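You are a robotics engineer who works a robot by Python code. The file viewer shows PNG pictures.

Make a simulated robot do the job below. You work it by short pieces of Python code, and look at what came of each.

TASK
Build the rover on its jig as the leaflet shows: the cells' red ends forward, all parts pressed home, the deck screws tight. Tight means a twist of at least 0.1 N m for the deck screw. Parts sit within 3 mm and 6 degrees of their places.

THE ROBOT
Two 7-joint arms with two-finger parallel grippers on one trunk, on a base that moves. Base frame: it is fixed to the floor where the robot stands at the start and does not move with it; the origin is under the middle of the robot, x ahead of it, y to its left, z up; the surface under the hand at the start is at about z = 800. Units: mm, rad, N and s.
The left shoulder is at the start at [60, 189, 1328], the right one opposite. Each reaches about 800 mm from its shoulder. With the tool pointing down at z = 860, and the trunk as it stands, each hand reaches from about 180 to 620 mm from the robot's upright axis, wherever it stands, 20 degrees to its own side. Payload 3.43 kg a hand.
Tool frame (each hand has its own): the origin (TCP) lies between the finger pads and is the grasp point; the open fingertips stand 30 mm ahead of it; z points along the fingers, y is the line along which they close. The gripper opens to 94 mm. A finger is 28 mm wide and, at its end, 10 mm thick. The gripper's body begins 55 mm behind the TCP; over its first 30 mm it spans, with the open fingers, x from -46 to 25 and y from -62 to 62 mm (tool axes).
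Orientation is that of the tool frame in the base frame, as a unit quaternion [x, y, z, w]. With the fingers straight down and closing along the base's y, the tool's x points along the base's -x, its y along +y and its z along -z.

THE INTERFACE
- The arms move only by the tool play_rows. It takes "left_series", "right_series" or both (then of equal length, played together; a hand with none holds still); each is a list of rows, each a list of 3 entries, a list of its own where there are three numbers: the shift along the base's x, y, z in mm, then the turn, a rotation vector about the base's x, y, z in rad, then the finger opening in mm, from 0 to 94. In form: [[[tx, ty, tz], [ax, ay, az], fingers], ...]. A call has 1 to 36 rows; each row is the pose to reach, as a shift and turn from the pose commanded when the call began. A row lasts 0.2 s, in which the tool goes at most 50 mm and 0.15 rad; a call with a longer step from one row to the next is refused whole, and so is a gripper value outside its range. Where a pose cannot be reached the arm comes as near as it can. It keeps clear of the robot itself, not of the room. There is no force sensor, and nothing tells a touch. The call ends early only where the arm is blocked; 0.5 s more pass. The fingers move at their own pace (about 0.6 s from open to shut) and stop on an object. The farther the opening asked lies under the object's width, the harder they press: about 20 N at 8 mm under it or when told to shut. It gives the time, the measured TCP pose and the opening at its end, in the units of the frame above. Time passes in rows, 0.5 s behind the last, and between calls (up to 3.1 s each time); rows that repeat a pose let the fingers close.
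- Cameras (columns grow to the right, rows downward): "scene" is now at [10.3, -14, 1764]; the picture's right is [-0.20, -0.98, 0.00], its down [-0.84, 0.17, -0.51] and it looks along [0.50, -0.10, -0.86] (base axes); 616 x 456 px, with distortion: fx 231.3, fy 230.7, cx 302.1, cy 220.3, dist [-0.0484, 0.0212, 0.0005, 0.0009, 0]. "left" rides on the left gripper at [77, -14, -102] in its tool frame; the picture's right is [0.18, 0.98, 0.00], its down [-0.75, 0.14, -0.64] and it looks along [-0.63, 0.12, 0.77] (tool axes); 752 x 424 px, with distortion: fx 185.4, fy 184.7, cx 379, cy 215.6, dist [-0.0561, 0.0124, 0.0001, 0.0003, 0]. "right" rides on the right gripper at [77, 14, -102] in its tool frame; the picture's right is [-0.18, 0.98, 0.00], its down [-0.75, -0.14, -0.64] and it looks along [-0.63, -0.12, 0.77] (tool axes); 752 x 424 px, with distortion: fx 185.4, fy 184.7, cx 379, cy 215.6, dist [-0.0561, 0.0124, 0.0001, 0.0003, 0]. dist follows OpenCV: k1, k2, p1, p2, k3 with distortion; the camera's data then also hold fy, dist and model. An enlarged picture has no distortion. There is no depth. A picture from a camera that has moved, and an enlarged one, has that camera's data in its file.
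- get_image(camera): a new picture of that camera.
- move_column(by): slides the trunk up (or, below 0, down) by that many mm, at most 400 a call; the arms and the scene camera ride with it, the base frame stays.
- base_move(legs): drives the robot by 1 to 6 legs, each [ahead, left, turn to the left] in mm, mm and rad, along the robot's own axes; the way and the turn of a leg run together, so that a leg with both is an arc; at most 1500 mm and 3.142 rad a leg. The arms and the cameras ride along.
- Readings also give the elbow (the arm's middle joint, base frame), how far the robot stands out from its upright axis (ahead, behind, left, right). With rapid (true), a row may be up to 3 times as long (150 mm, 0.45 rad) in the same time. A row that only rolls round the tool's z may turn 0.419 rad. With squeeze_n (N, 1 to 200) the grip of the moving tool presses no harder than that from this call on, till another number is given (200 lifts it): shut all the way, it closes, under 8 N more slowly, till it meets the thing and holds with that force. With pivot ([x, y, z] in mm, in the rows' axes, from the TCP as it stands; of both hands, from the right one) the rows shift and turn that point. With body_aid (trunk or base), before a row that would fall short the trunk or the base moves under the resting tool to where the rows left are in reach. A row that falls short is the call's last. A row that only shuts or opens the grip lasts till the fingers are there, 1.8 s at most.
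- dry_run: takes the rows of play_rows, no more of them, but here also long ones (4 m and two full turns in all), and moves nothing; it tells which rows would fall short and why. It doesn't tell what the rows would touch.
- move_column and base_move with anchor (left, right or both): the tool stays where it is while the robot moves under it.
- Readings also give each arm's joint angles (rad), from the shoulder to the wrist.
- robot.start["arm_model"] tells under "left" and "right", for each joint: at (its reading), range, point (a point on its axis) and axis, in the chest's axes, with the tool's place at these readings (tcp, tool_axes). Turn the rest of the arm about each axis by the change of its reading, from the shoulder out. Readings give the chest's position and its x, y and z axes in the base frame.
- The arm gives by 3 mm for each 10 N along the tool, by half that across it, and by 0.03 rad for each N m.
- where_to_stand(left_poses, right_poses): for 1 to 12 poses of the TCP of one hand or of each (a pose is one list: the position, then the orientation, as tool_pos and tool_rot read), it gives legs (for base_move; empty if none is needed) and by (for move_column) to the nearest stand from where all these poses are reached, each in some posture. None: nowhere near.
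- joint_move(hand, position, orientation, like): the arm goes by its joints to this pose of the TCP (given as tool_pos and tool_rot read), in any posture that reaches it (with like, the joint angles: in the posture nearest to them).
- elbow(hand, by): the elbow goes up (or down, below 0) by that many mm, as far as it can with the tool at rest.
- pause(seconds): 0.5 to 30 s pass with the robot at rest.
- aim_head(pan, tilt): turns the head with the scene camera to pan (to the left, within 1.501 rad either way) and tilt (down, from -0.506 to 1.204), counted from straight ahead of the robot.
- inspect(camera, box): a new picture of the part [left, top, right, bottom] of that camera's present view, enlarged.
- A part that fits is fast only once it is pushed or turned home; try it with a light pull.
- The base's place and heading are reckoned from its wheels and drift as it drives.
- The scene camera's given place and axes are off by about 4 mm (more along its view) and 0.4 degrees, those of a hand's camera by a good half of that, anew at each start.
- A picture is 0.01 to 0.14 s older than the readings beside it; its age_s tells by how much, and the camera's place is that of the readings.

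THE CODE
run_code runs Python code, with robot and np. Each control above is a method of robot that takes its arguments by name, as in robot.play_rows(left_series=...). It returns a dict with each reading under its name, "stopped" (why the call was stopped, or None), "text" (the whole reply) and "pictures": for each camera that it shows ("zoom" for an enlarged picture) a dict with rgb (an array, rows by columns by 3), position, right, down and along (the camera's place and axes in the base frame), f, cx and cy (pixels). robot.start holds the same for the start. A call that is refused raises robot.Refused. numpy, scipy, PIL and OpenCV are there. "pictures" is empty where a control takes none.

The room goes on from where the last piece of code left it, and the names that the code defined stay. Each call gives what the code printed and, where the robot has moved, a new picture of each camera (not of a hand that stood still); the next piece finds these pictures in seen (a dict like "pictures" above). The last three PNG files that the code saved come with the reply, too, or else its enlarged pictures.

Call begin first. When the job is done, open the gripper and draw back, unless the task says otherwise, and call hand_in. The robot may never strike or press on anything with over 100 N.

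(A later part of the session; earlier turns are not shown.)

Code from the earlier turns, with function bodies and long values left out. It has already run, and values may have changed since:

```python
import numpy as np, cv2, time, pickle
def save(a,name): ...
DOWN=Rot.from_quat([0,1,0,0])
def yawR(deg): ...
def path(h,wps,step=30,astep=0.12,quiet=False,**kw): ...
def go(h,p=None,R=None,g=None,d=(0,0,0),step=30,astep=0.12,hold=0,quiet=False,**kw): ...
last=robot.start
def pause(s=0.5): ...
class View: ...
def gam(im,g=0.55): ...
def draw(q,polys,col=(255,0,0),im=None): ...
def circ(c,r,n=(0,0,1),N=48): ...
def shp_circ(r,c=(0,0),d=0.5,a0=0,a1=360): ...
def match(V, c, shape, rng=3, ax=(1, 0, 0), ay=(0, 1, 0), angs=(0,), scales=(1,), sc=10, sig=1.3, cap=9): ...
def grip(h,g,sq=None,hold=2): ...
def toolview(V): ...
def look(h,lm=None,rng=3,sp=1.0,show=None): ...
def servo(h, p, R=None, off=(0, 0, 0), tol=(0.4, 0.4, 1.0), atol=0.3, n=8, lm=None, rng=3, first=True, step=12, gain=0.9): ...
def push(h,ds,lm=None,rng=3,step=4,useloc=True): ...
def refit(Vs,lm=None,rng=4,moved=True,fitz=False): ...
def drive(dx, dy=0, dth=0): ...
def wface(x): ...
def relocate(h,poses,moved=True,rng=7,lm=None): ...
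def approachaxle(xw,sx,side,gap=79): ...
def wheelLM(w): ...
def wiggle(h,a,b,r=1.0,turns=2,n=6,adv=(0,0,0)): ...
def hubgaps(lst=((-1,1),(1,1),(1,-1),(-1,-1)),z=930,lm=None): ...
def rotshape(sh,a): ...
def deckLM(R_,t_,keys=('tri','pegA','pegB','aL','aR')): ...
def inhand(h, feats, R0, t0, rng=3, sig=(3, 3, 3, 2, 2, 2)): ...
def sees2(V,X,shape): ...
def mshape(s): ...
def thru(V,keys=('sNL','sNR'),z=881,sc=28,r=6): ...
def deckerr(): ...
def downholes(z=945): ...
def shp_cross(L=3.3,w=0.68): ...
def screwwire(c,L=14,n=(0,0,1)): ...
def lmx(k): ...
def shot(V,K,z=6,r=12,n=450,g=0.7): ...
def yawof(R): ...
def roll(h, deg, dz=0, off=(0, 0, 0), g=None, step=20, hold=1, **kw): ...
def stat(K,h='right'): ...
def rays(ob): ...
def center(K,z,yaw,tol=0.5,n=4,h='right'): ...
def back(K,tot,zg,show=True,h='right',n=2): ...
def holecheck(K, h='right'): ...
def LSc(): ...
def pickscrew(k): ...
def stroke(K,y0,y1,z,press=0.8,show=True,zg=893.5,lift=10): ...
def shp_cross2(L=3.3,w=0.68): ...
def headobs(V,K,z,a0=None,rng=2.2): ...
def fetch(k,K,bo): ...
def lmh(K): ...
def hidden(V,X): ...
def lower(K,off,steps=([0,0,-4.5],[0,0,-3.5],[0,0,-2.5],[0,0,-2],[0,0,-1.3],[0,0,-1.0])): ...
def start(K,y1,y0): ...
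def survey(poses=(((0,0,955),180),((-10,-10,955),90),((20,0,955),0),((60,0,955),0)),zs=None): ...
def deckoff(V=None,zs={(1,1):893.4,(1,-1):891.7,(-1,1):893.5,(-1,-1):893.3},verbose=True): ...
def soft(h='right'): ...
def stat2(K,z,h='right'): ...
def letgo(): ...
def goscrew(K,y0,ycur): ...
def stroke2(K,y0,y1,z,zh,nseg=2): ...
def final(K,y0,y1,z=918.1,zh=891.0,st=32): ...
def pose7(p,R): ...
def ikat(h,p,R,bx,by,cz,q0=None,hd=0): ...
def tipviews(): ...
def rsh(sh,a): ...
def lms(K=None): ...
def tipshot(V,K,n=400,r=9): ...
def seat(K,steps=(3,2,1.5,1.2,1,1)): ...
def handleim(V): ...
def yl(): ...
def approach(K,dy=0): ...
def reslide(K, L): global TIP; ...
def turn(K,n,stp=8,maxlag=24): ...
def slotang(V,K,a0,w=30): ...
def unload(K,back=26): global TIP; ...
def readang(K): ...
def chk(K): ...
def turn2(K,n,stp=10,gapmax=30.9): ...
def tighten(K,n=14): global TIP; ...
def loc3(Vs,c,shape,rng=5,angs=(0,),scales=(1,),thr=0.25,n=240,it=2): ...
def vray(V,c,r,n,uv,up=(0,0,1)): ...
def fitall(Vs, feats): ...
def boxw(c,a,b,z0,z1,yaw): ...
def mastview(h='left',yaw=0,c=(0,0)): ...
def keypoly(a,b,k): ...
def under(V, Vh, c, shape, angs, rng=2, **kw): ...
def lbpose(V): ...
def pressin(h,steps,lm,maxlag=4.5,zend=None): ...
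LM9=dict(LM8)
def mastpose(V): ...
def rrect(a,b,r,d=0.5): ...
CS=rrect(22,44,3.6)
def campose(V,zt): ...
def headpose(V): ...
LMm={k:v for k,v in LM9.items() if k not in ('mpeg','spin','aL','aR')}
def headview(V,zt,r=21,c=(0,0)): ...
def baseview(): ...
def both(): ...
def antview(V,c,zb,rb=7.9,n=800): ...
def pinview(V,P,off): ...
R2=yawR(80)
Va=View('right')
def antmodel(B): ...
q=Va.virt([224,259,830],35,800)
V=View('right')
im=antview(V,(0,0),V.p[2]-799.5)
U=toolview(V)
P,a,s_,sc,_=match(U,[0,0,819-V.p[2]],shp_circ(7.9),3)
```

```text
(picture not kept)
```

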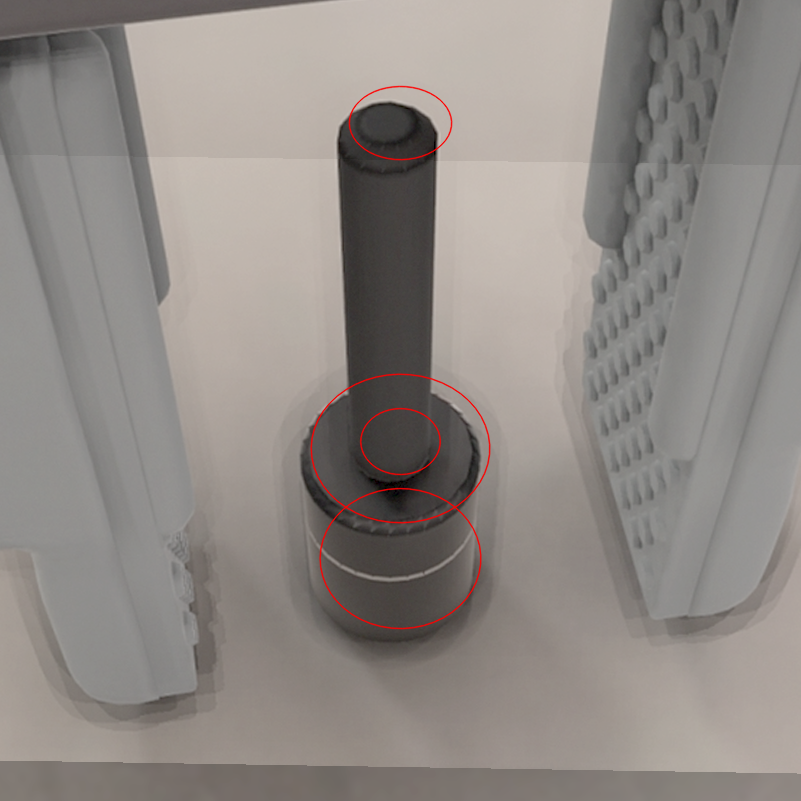

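```python
go('right',d=[-1.3,-1.2,0],step=3,free=False)
print(soft('right'))
V=View('right'); print(V.p,V.gap); ZB=V.p[2]-799.5
i0=antview(V,(0,0),ZB)
go('right',d=[0,0,9],step=3,free=False)
pause(2)
V=View('right'); print(V.p,V.gap,ZB)
i1=antview(V,(0,0),ZB)
save(np.hstack([np.asarray(i0),np.asarray(i1)]),'a.png')
```

```text
right meas [224.07 260.81 836.16] err [-3.03  1.81  1.16] roterr(deg) [ 0.16 -0.03 -0.05] gap 40.1 stopped None t 2699.1
(15.7, 14.8)
[223.82 260.27 837.09] 14.8
right meas [224.54 261.63 845.96] err [-2.56  2.63  1.96] roterr(deg) [-0.09 -0.06 -0.05] gap 14.8 stopped None t 2704.2
[223.01 261.41 846.33] 14.8 37.59113956000624
at 2707 s; pictures: scene, right, n.png, a.png
```

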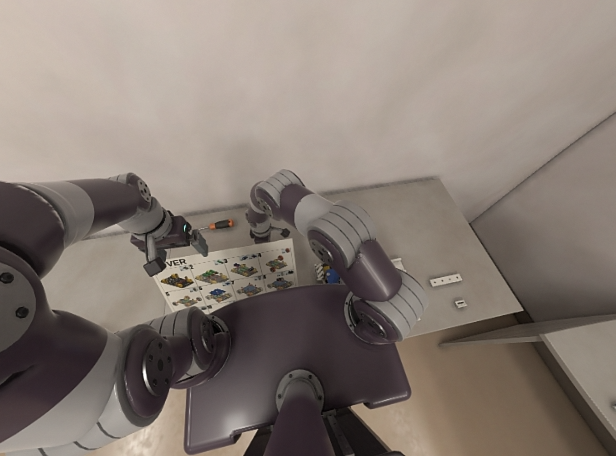

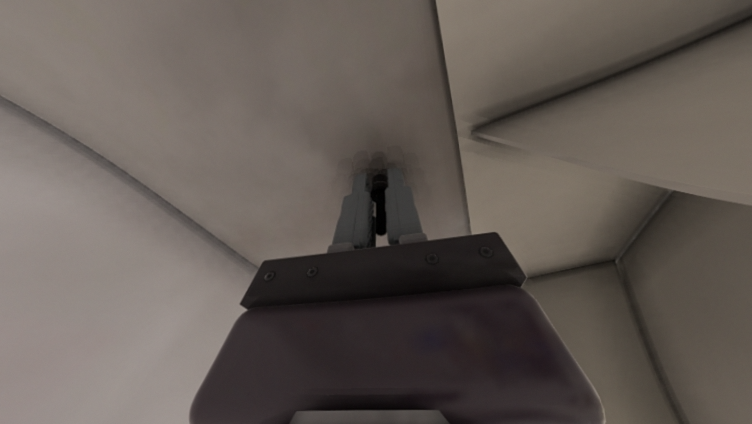

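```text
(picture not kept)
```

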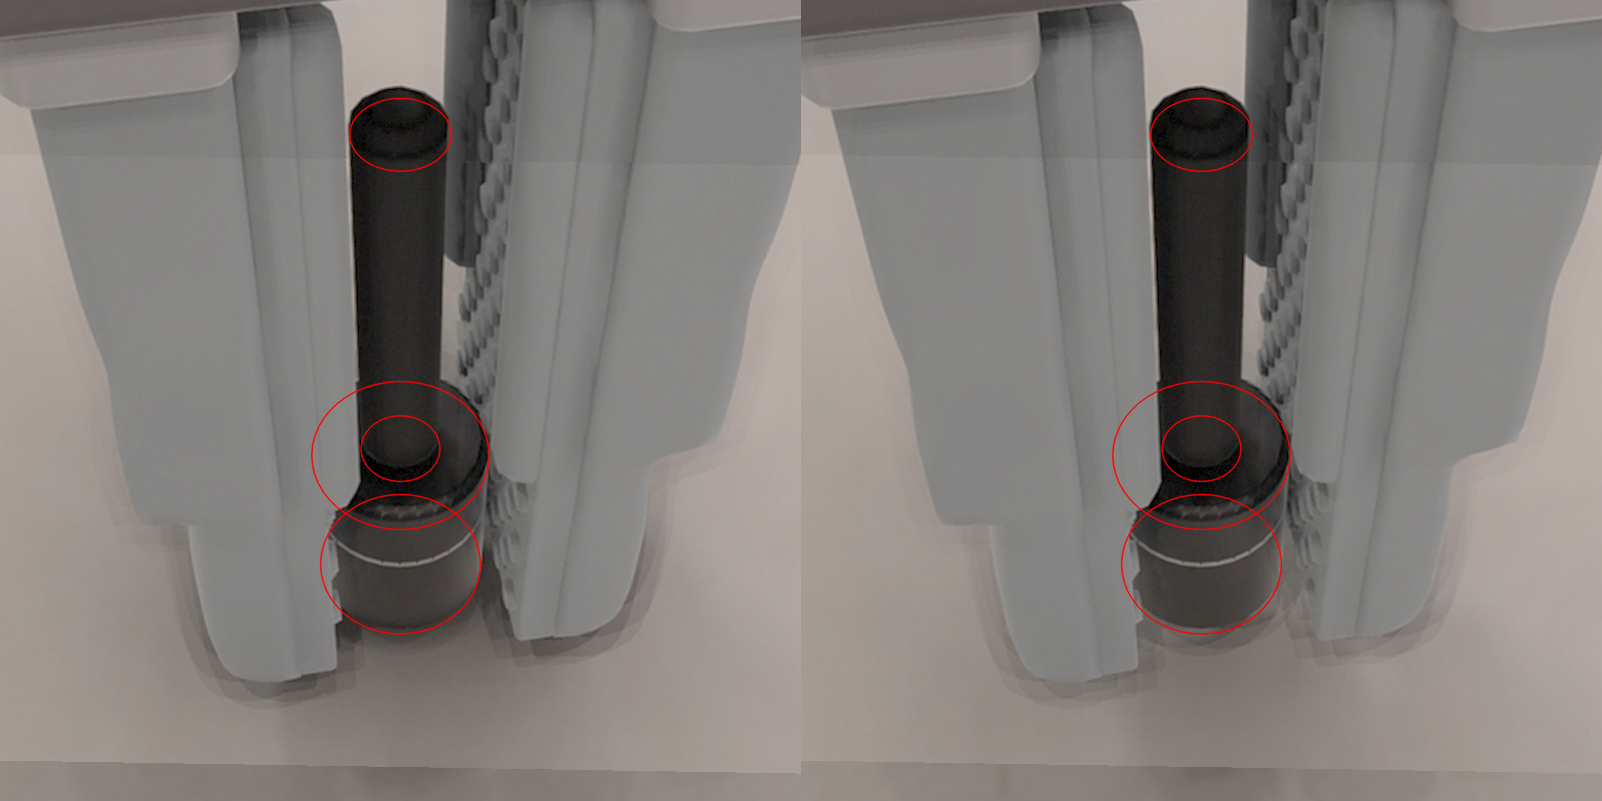

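```python
path('right',[dict(p=[270,245,850]),dict(p=[300,100,850])],step=12,free=False)
print(last['right_finger_gap'])
go('right',p=[305,-60,850],R=DOWN,step=12,astep=0.08,free=False)
drive(-110,0,0)
V=View('right'); print(V.p,V.gap)
save(antview(V,(0,0),36.5),'a.png')
```

```text
right meas [297.44 100.87 852.06] err [-2.56  0.87  2.06] roterr(deg) [-0.09 -0.06 -0.05] gap 14.8 stopped None t 2710.6
14.8
right meas [302.98 -58.24 851.76] err [-2.02  1.76  1.76] roterr(deg) [0.   0.   0.39] gap 14.8 stopped None t 2715.3
drive None (array([-305.33,  199.19]), np.float64(0.03737823557415684)) [ -43.    428.69 1186.86] [192.77 -59.37 851.96]
[192.2  -58.84 853.17] 14.8
at 2718 s; pictures: scene, right, left, n.png, a.png
```

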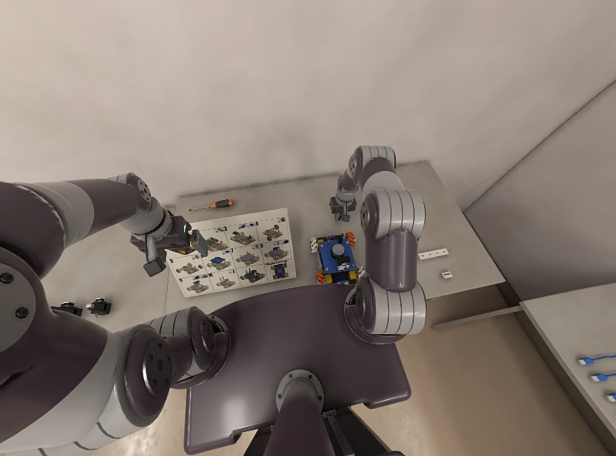

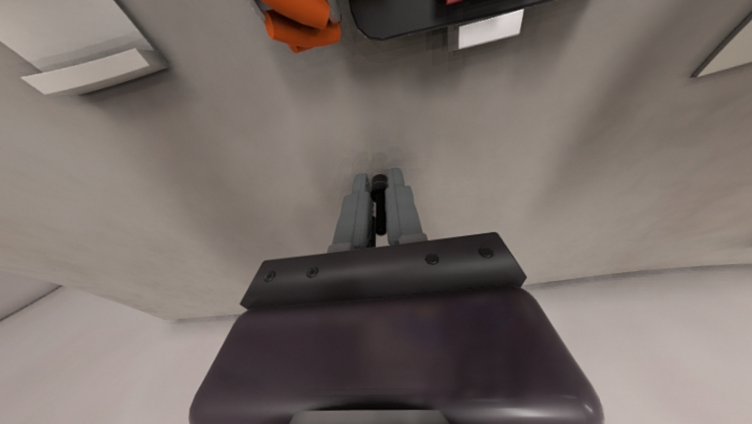

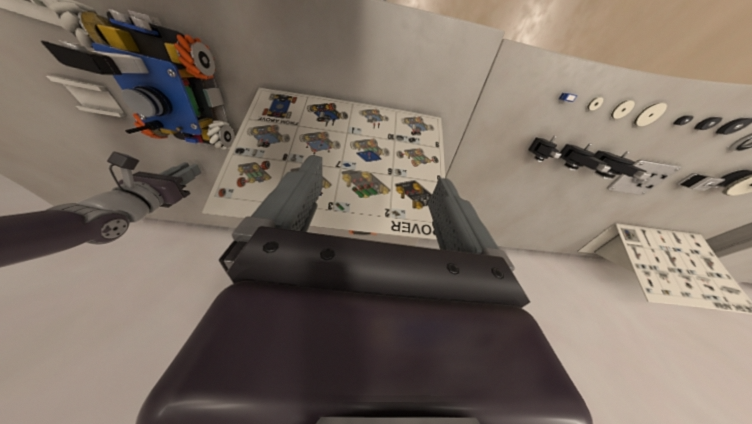

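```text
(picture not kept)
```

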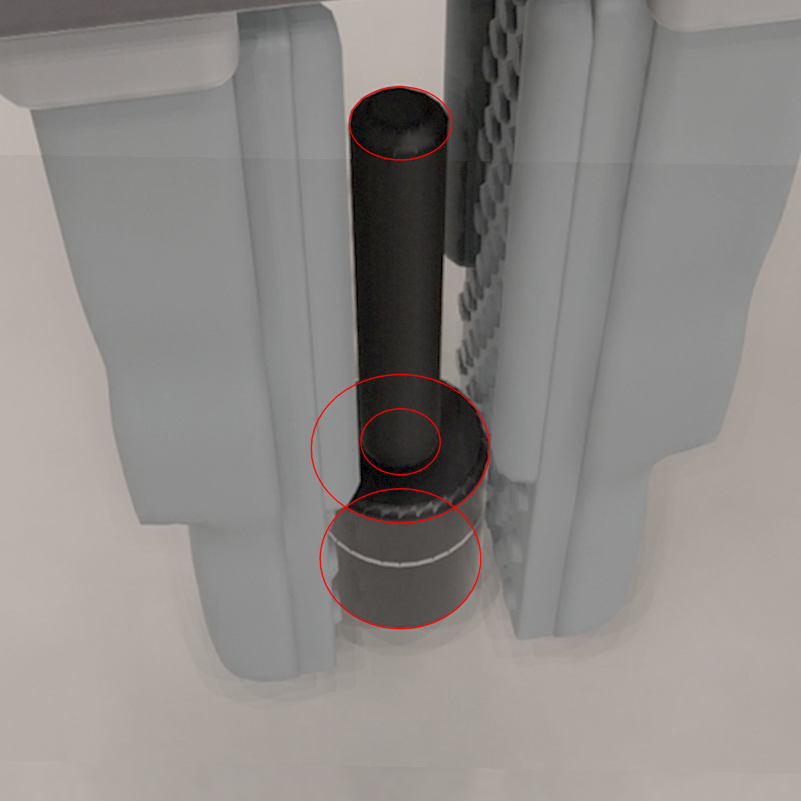

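```python
path('right',[dict(p=[192,-40,953]),dict(p=[170,24,953]),dict(p=[68,23,951])],step=14,free=False)
LMl={k:LM9[k] for k in ('S11','S1-1','S-11','S-1-1','tri')}
V=View('right'); refit([V],lm=dict(LMl,aL=LM9['aL']),rng=10)
V=look('right',lm=dict(LMl,aL=LM9['aL']),rng=4); print(V.p,V.gap)
V.cover([[52,22,895]],6,70)
q=V.virt([52,22,900],35,800)
OFB=(0.0,0.05,36.5)
B=V.p+V.R.apply(OFB)
save(draw(q,[circ(B,7.9),circ(LM9['aL'][0],3)],im=gam(q,0.6)),'a.png')
```

```text
right meas [ 68.6   23.65 950.16] err [ 0.6   0.65 -0.84] roterr(deg) [0. 0. 0.] gap 14.8 stopped None t 2722.3
refit yaw 0.15 t [ 1.73  1.47 -0.  ] res [0.22 0.07 0.03 0.49] [['S11', 'S1-1', 'S-1-1', 'aL']]
[ 68.12  22.48 951.82] 14.8
at 2723 s; pictures: scene, right, n.png, a.png
```

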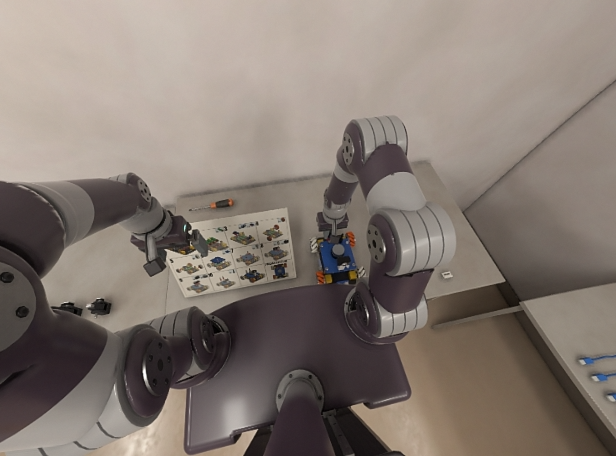

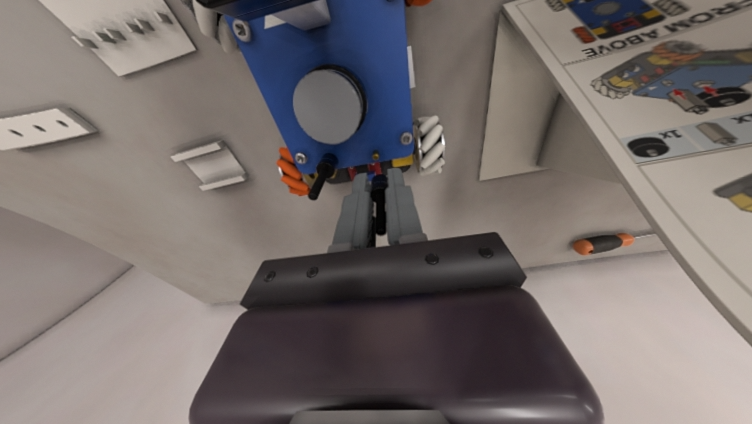

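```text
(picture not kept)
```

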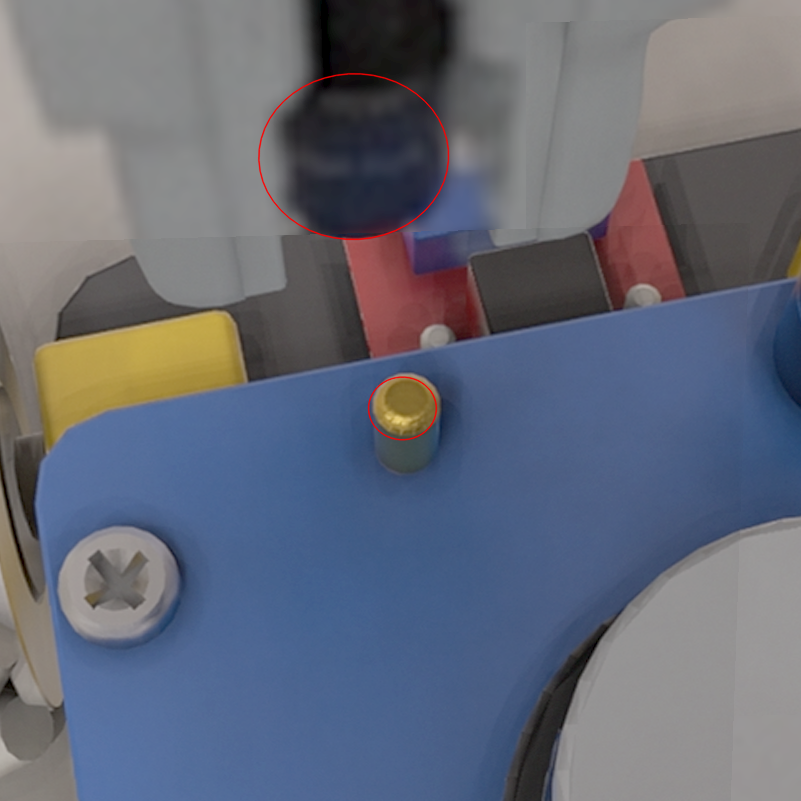

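```python
PL=LM9['aL'][0]+np.array([0.2,-0.3,0.4])
V=servo('right',PL+[0,0,2.5],DOWN,off=OFB,lm=LMl,tol=(0.3,0.3,1.0))
V.cover([PL],6,70); q=V.virt(PL,22,800); B=V.p+V.R.apply(OFB)
a=draw(q,[circ(B,7.9),circ(PL-[0,0,1.2],3),circ(np.array([PL[0],PL[1],887.9]),3)],im=gam(q,0.6))
V=pressin('right',(2,1.5,1.5,1.5),LMl,maxlag=2.0)
V.cover([PL],6,70); q=V.virt(PL,22,800); B=V.p+V.R.apply(OFB)
b=draw(q,[circ(B,7.9),circ(PL-[0,0,1.2],3),circ(np.array([PL[0],PL[1],887.9]),3)],im=gam(q,0.6))
save(np.hstack([np.asarray(a),np.asarray(b)]),'a.png')
```

```text
servo 2 err [-0.04  0.05  0.25] rot [ 0.05 -0.15 -0.08] tcp [ 52.17  21.47 937.53] loc {'S11': 0.55, 'S1-1': 0.53, 'S-11': 0.64, 'S-1-1': 0.26, 'tri': 0.08} gap 14.8
  cmd [ 52.17  21.47 935.53] at [ 51.76  21.47 935.62] lag 0.1 side [-0.41  0.01 -0.  ] rot [-0.08  0.13 -0.04] gap 14.8
  cmd [ 52.17  21.47 934.03] at [ 51.69  21.55 933.45] lag -0.6 side [-0.48  0.08 -0.  ] rot [-0.04  0.05 -0.04] gap 14.8
  cmd [ 52.17  21.47 932.53] at [ 51.72  21.56 932.34] lag -0.2 side [-0.45  0.09 -0.  ] rot [-0.02  0.06 -0.05] gap 14.8
  cmd [ 52.17  21.47 931.03] at [ 51.77  21.64 931.55] lag 0.5 side [-0.4   0.17 -0.  ] rot [-0.04  0.07 -0.04] gap 14.8
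at 2730 s; pictures: scene, right, n.png, a.png
```

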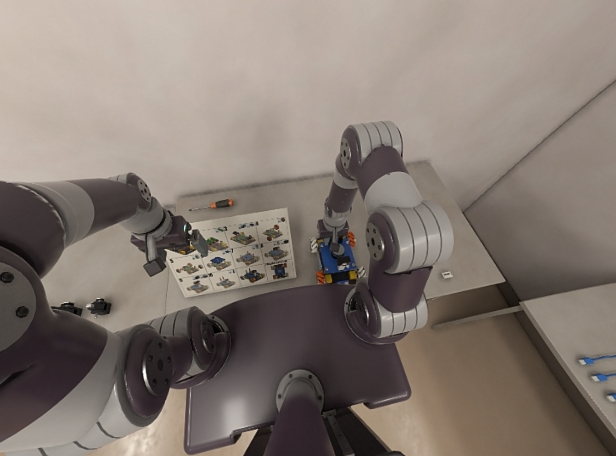

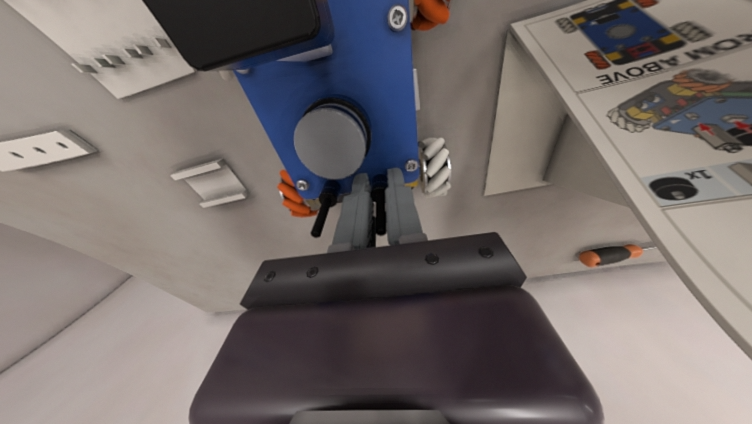

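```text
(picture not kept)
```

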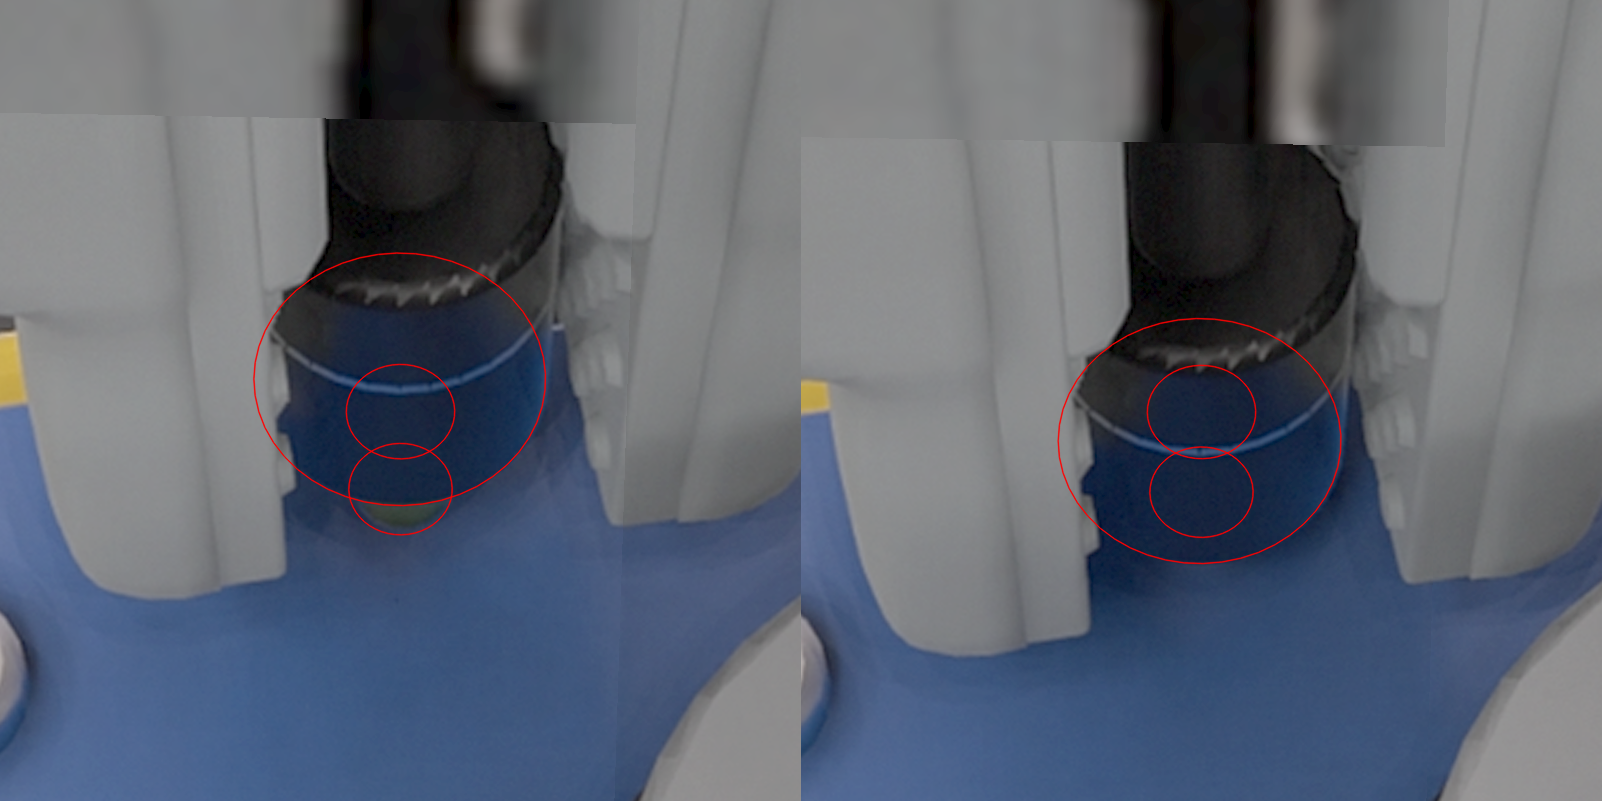

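```python
LMl={k:LM9[k] for k in ('S11','S1-1','S-11')}
V=pressin('right',(2,2,2,2,1.5,1.5,1.5,1.5,1.5),LMl,maxlag=4.8)
V.cover([PL],6,70); q=V.virt(PL,22,800); B=V.p+V.R.apply(OFB)
save(draw(q,[circ(B,7.9),circ(np.array([PL[0],PL[1],887.9]),3)],im=gam(q,0.6)),'a.png')
```

```text
cmd [ 52.17  21.47 929.03] at [ 51.54  20.96 929.33] lag 0.3 side [-0.63 -0.5  -0.  ] rot [ 0.07 -0.1  -0.03] gap 14.8
  cmd [ 52.17  21.47 927.03] at [ 51.51  20.94 928.83] lag 1.8 side [-0.66 -0.52 -0.  ] rot [ 0.08 -0.12 -0.03] gap 14.8
  cmd [ 52.17  21.47 925.03] at [ 51.48  20.92 926.27] lag 1.2 side [-0.69 -0.54 -0.  ] rot [ 0.12 -0.15 -0.04] gap 14.8
  cmd [ 52.17  21.47 923.03] at [ 51.73  21.12 925.06] lag 2.0 side [-0.44 -0.34 -0.  ] rot [ 0.05 -0.1  -0.03] gap 14.8
  cmd [ 52.17  21.47 921.53] at [ 51.71  21.14 925.05] lag 3.5 side [-0.46 -0.32 -0.  ] rot [ 0.03 -0.13 -0.04] gap 14.8
  cmd [ 52.17  21.47 920.03] at [ 51.7   21.15 925.05] lag 5.0 side [-0.46 -0.31 -0.  ] rot [ 0.01 -0.15 -0.04] gap 14.8
at 2737 s; pictures: scene, right, n.png, a.png
```

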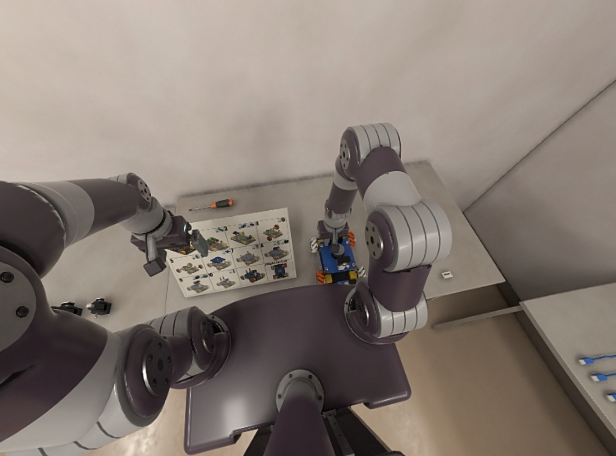

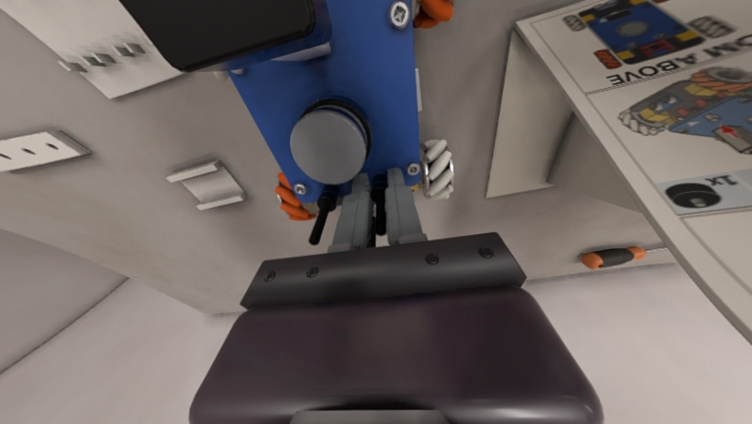

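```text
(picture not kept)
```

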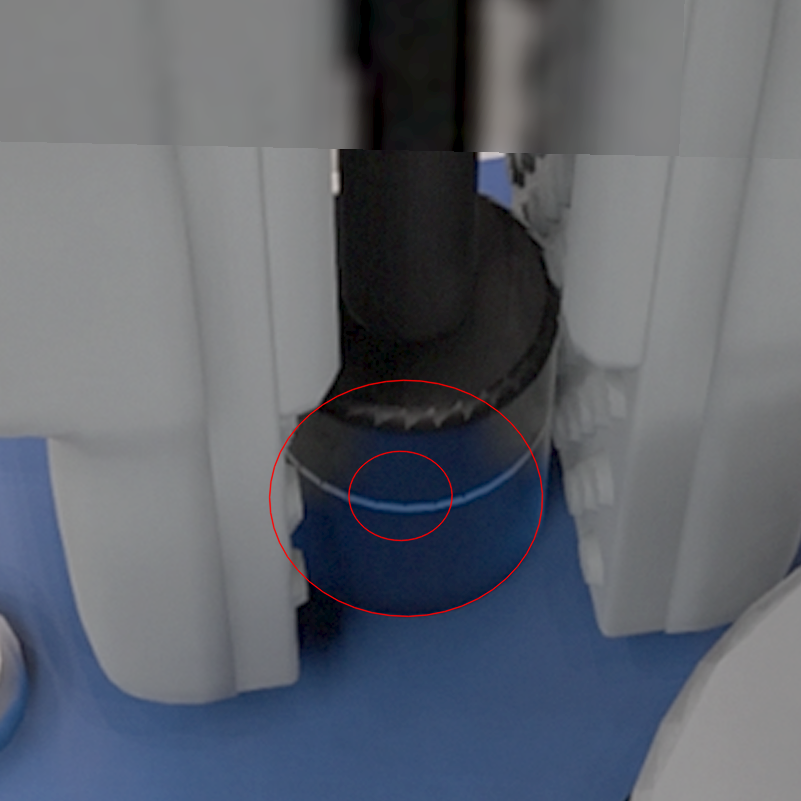

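```python
V=push('right',[[0,0,-1.2]],lm=LMl)
go('right',d=[-0.3,-0.2,5.6],step=3,free=False,quiet=True)
grip('right',26)
go('right',d=[0,0,85],step=12,free=False)
go('right',p=[150,-60,1040],g=90,free=False)
go('left',p=[25,300,1085],R=DOWN,free=False)
VL=View('left'); VL.cover([[52,y,z] for y in (-22,22) for z in (895,940)],6,50)
save(gam(VL.virt([52,0,912],55,1000),0.6),'a.png')
```

```text
cmd [ 52.17  21.47 918.83] at [ 51.58  21.17 925.03] lag 6.2 side [-0.59 -0.3  -0.  ] rot [-0.02 -0.4  -0.02] gap 14.8
right gap 26.0
right meas [  48.19   21.33 1008.76] err [-3.68  0.06 -0.67] roterr(deg) [-0.04  0.27 -0.14] gap 26.0 stopped None t 2741.2
right meas [ 150.25  -60.71 1038.76] err [ 0.25 -0.71 -1.24] roterr(deg) [-0.17  0.17 -0.14] gap 89.9 stopped None t 2742.7
left meas [  24.43  298.97 1085.16] err [-0.57 -1.03  0.16] roterr(deg) [0.24 0.09 0.25] gap 89.3 stopped None t 2744.4
at 2745 s; pictures: scene, right, left, n.png, a.png
```

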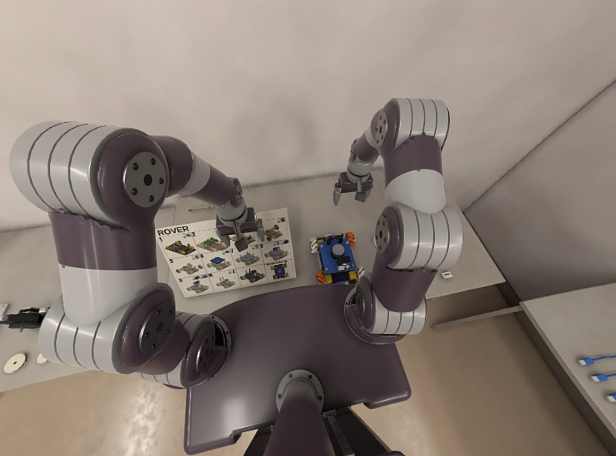

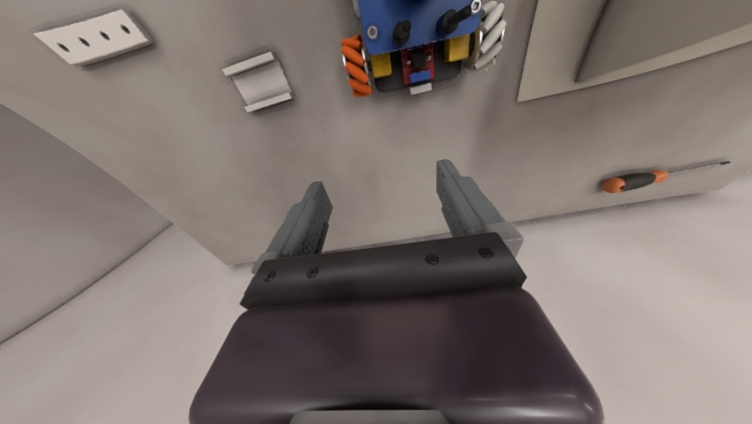

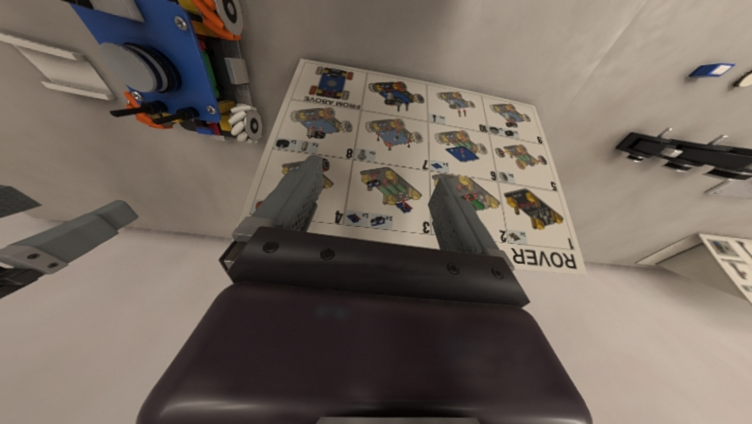

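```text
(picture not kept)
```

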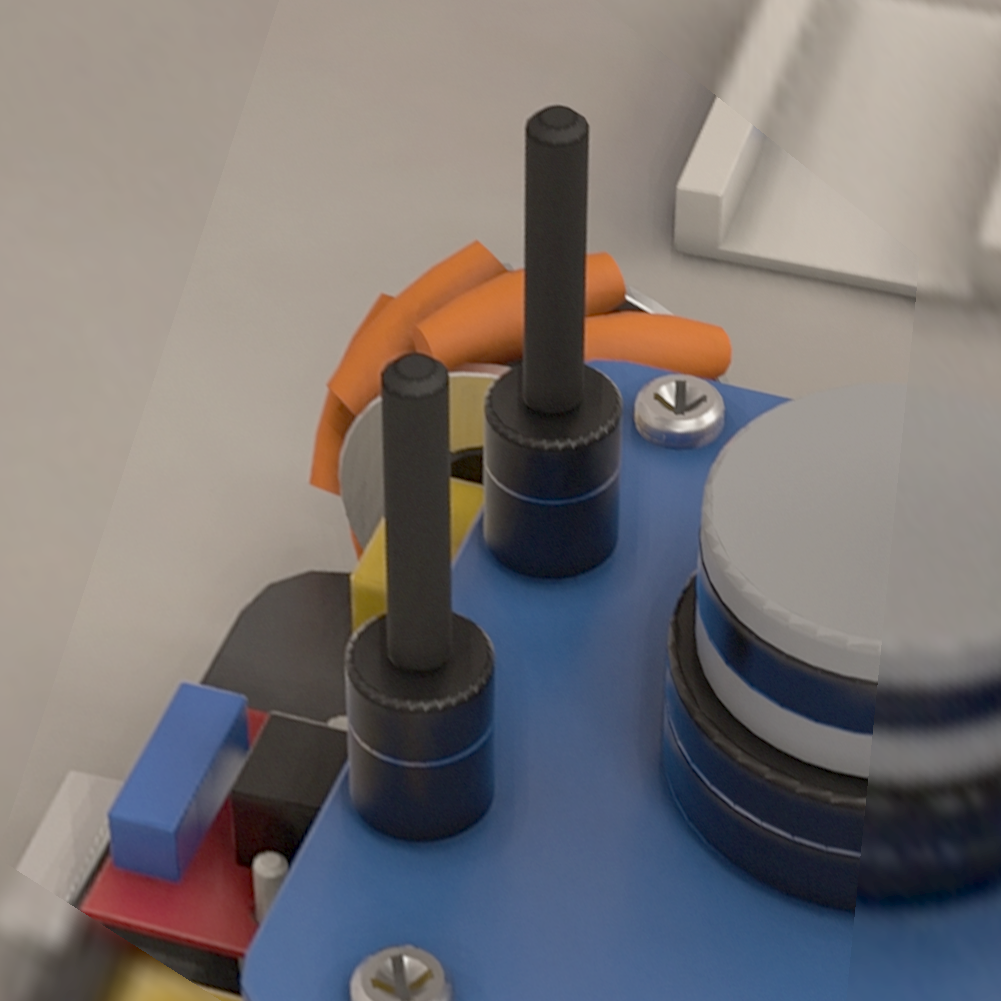

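```python
drive(-75,0,0)
go('left',p=[15,300,1085],R=DOWN,free=False,quiet=True)
go('right',p=[-30,0,1035],R=DOWN,g=58,free=False)
V=View('right'); refit([V],lm=LMm,rng=10)
V=servo('right',[-47.6,-0.3,1000],DOWN,lm=LMm,tol=(0.5,0.4,1.5))
VL=View('left'); VL.cover([[-47,0,950]],6,60)
save(gam(VL.virt([-47,0,950],45,800),0.6),'a.png')
```

```text
drive None (array([-380.3 ,  195.64]), np.float64(0.03580951731782411)) [ -49.    299.11 1084.66] [  76.11  -61.55 1036.56]
right meas [ -29.6     3.07 1036.06] err [0.4  3.07 1.06] roterr(deg) [-0.01 -0.11 -0.22] gap 57.8 stopped None t 2749.0
refit yaw 0.21 t [-0.7   1.28  0.  ] res [0.08 0.07 0.02 0.08] [['tri', 'S1-1', 'S-11', 'S-1-1']]
servo 2 err [ 0.4  -0.    0.64] rot [ 0.03  0.18 -0.2 ] tcp [ -47.2    -0.3  1000.64] loc {'tri': 0.69, 'S1-1': 0.52, 'S-11': 0.55, 'S-1-1': 0.51} gap 57.8
at 2754 s; pictures: scene, right, left, n.png, a.png
```

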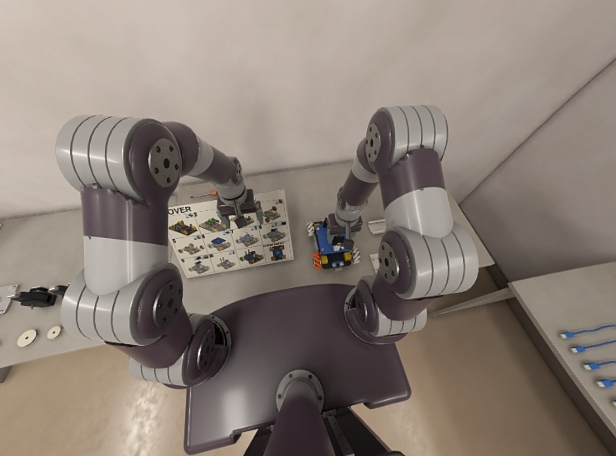

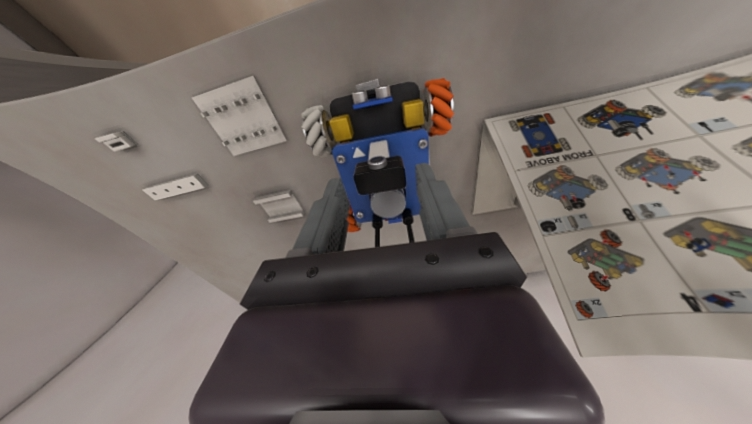

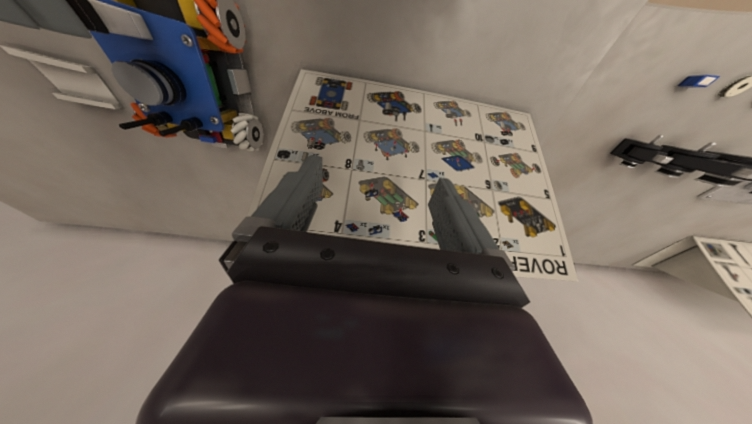

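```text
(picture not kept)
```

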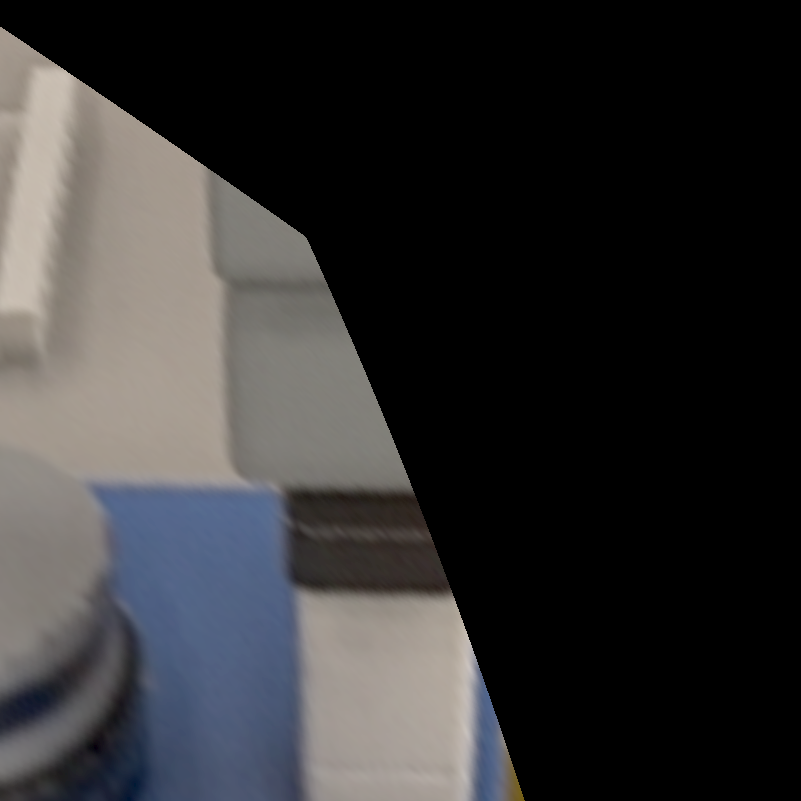

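```python
def lightpull(P,lm,c,r,gopen,sq=2.5):
    V=servo('right',P,DOWN,lm=lm,tol=(0.8,0.3,1.5))
    go('right',g=0,hold=4,quiet=True,check=False,free=False,squeeze_n=sq)
    V0=look('right',lm=lm); V0.cover([c],6,70); print('gripped',V0.p,V0.gap)
    go('right',d=[0,0,5],step=1.25,free=False,quiet=True)
    V1=look('right',lm=lm); V1.cover([c],6,70); print('pulled',V1.p,V1.gap)
    return V0,V1
V0,V1=lightpull([-47.6,-0.3,978],LMm,[-47.6,-0.3,955],40,58)
ims=[]
for Vv in (V0,V1):
    P,a,s_,sc,im=match(Vv,[-47.6,-0.3,962.5],CS,4,angs=np.arange(-2,2.1,0.5),scales=(0.98,0.99,1,1.01,1.02,1.03)); print('cam',P,a,s_,sc)
    q=Vv.virt([-47.6,-0.3,950],40,800); ims.append(np.asarray(draw(q,boxw(np.array([-47.6,-0.3,962.5]),22,44,939.5,962.5,0),im=gam(q,0.6))))
save(np.hstack(ims),'a.png')
```

```text
servo 1 err [ 0.37 -0.04  0.19] rot [ 0.04 -0.2  -0.18] tcp [-47.23  -0.34 978.19] loc {'tri': 0.68, 'S1-1': 0.54, 'S-11': 0.57, 'S-1-1': 0.52} gap 57.8
gripped [-46.83  -0.29 978.23] 44.0
pulled [-47.56  -0.38 981.63] 44.0
cam [-47.47  -1.22 962.5 ] -0.5 0.98 0.40742257237434387
cam [-47.3   -1.08 962.5 ] 0.5 0.98 0.40218862891197205
at 2761 s; pictures: scene, right, n.png, a.png
```

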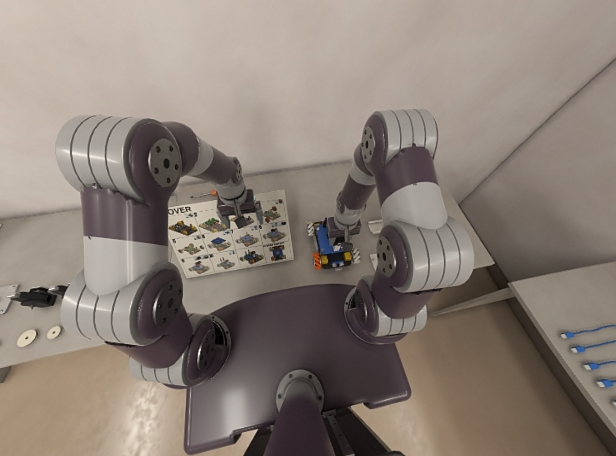

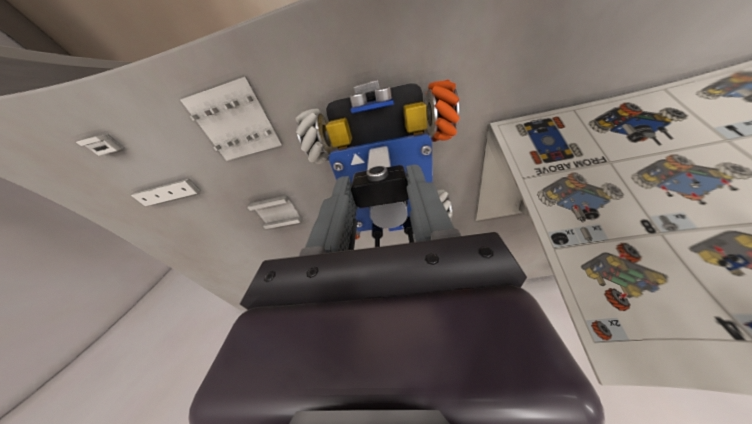

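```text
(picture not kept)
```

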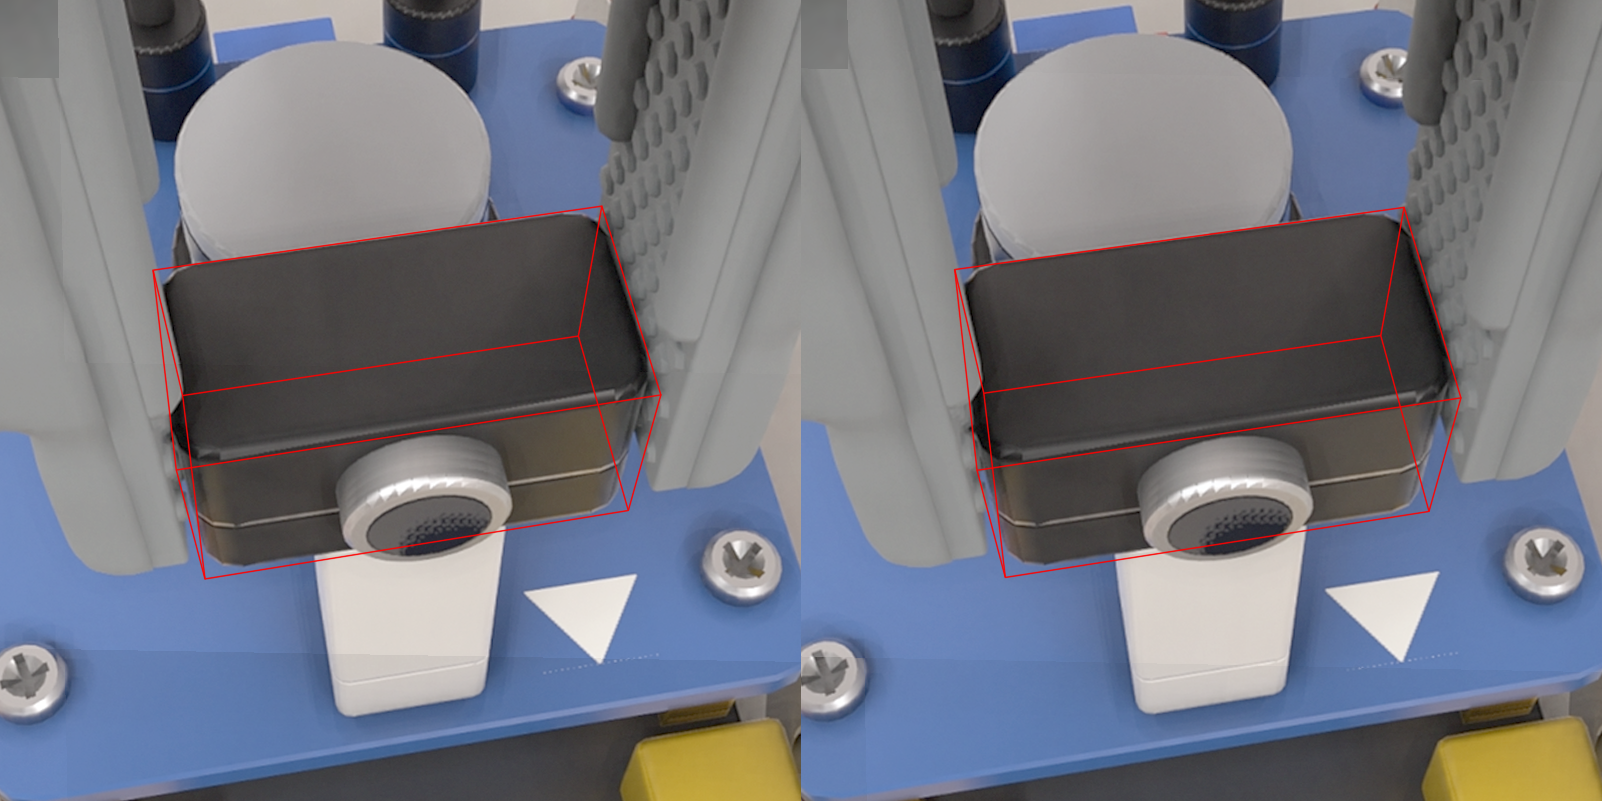

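```python
grip('right',58)
path('right',[dict(p=[-47,0,1012]),dict(p=[6.2,-0.4,1005]),dict(p=[6.2,-0.4,962])],step=14,free=False)
LMs={k:LM9[k] for k in ('S-11','S-1-1','S11','S1-1')}
LMc=dict(LMs)
V=look('right',lm=LMs); print(V.p)
go('right',p=[6.2,-0.4,941],step=8,free=False)
V,U=baseview(); 
P,a,s_,sc,im=match(U,[0,0,923-V.p[2]],shp_circ(21),3); print(P,sc,V.p)
q=U.virt([0,0,-22],33,800)
save(draw(q,[circ(np.array([0,0,923-V.p[2]]),21)],im=gam(q,0.6)),'a.png')
```

```text
right gap 57.5
right meas [  5.12  -2.59 961.16] err [-1.08 -2.19 -0.84] roterr(deg) [-0.01  0.43 -0.14] gap 57.5 stopped None t 2765.0
[  5.45  -0.94 961.77]
right meas [  6.4   -3.28 939.76] err [ 0.2  -2.88 -1.24] roterr(deg) [-0.01  0.43 -0.14] gap 57.5 stopped None t 2766.4
[  1.97   1.49 -17.82] 0.3774660527706146 [  6.74  -3.24 940.82]
at 2767 s; pictures: scene, right, n.png, a.png
```

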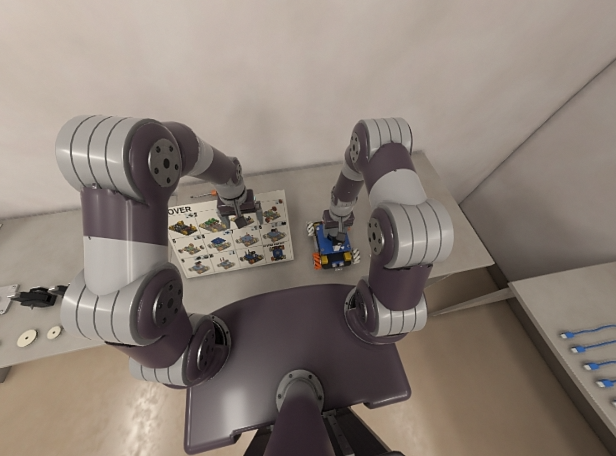

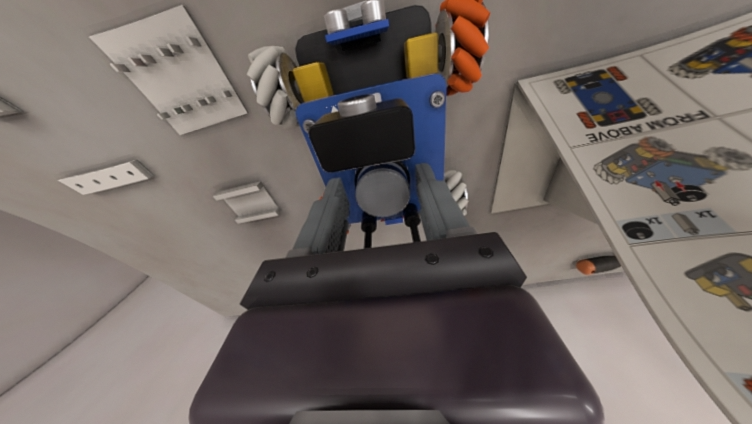

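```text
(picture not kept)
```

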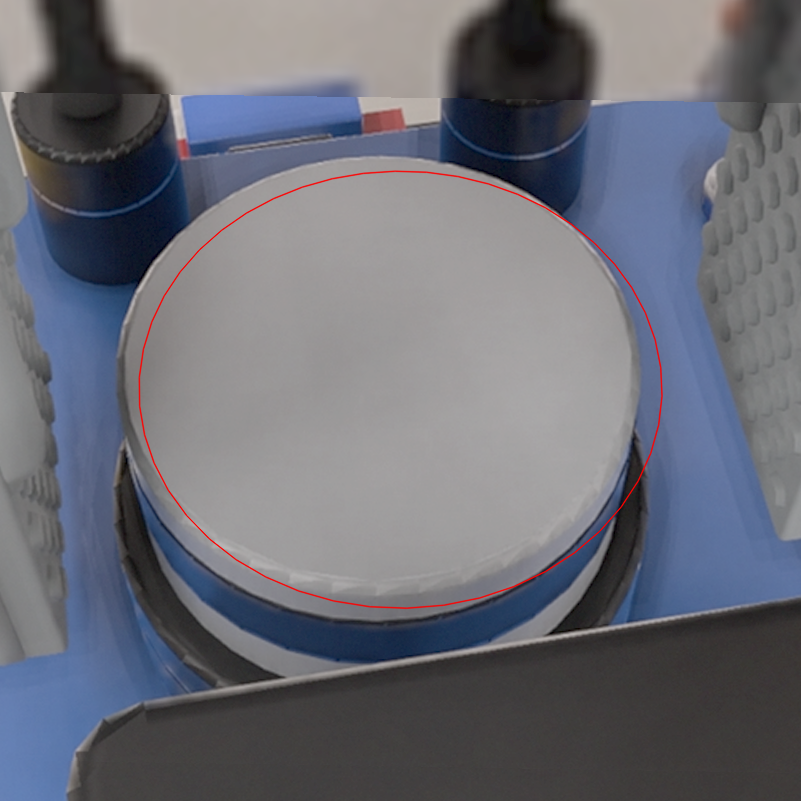

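```python
def centre(ztop,r,tol=0.3,n=6):
    for i in range(n):
        V=View('right'); V.cover([V.p+V.R.apply([x,y,18]) for x in (-8,12) for y in (-12,12)],6,60); U=toolview(V)
        P,a,s_,sc,im=match(U,[0,0,ztop-V.p[2]],shp_circ(r),3); print('  off',P,round(sc,2))
        if abs(P[1])<tol and abs(P[0])<2.5: break
        go('right',d=[0.5*P[0] if abs(P[0])>1.5 else 0,0.85*P[1],0],step=2,free=False,quiet=True)
    return V
def pull2(sq=2.5,r=33,c=(0,0,-24)):
    go('right',g=0,hold=4,quiet=True,check=False,free=False,squeeze_n=sq)
    ims=[]
    for k in range(2):
        if k: go('right',d=[0,0,5],step=1.25,free=False,quiet=True)
        V=View('right'); V.cover([V.p+V.R.apply([x,y,z]) for x in (-8,12) for y in (-12,12) for z in (15,35)],6,60); U=toolview(V)
        print(V.p,V.gap); ims.append(np.asarray(gam(U.virt(list(c),r,800),0.55)))
    save(np.hstack(ims),'a.png')
centre(923.5,21)
pull2()
```

```text
off [  1.42   1.54 -17.32] 0.37
  off [  1.27  -0.8  -17.67] 0.38
  off [  0.39  -0.56 -17.85] 0.39
  off [  0.43  -0.56 -17.9 ] 0.4
  off [  1.35   0.45 -17.87] 0.37
  off [  2.12  -0.51 -17.92] 0.37
[  7.1   -0.8  941.59] 41.6
[  6.24  -1.26 945.55] 42.2
at 2777 s; pictures: scene, right, n.png, a.png
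```

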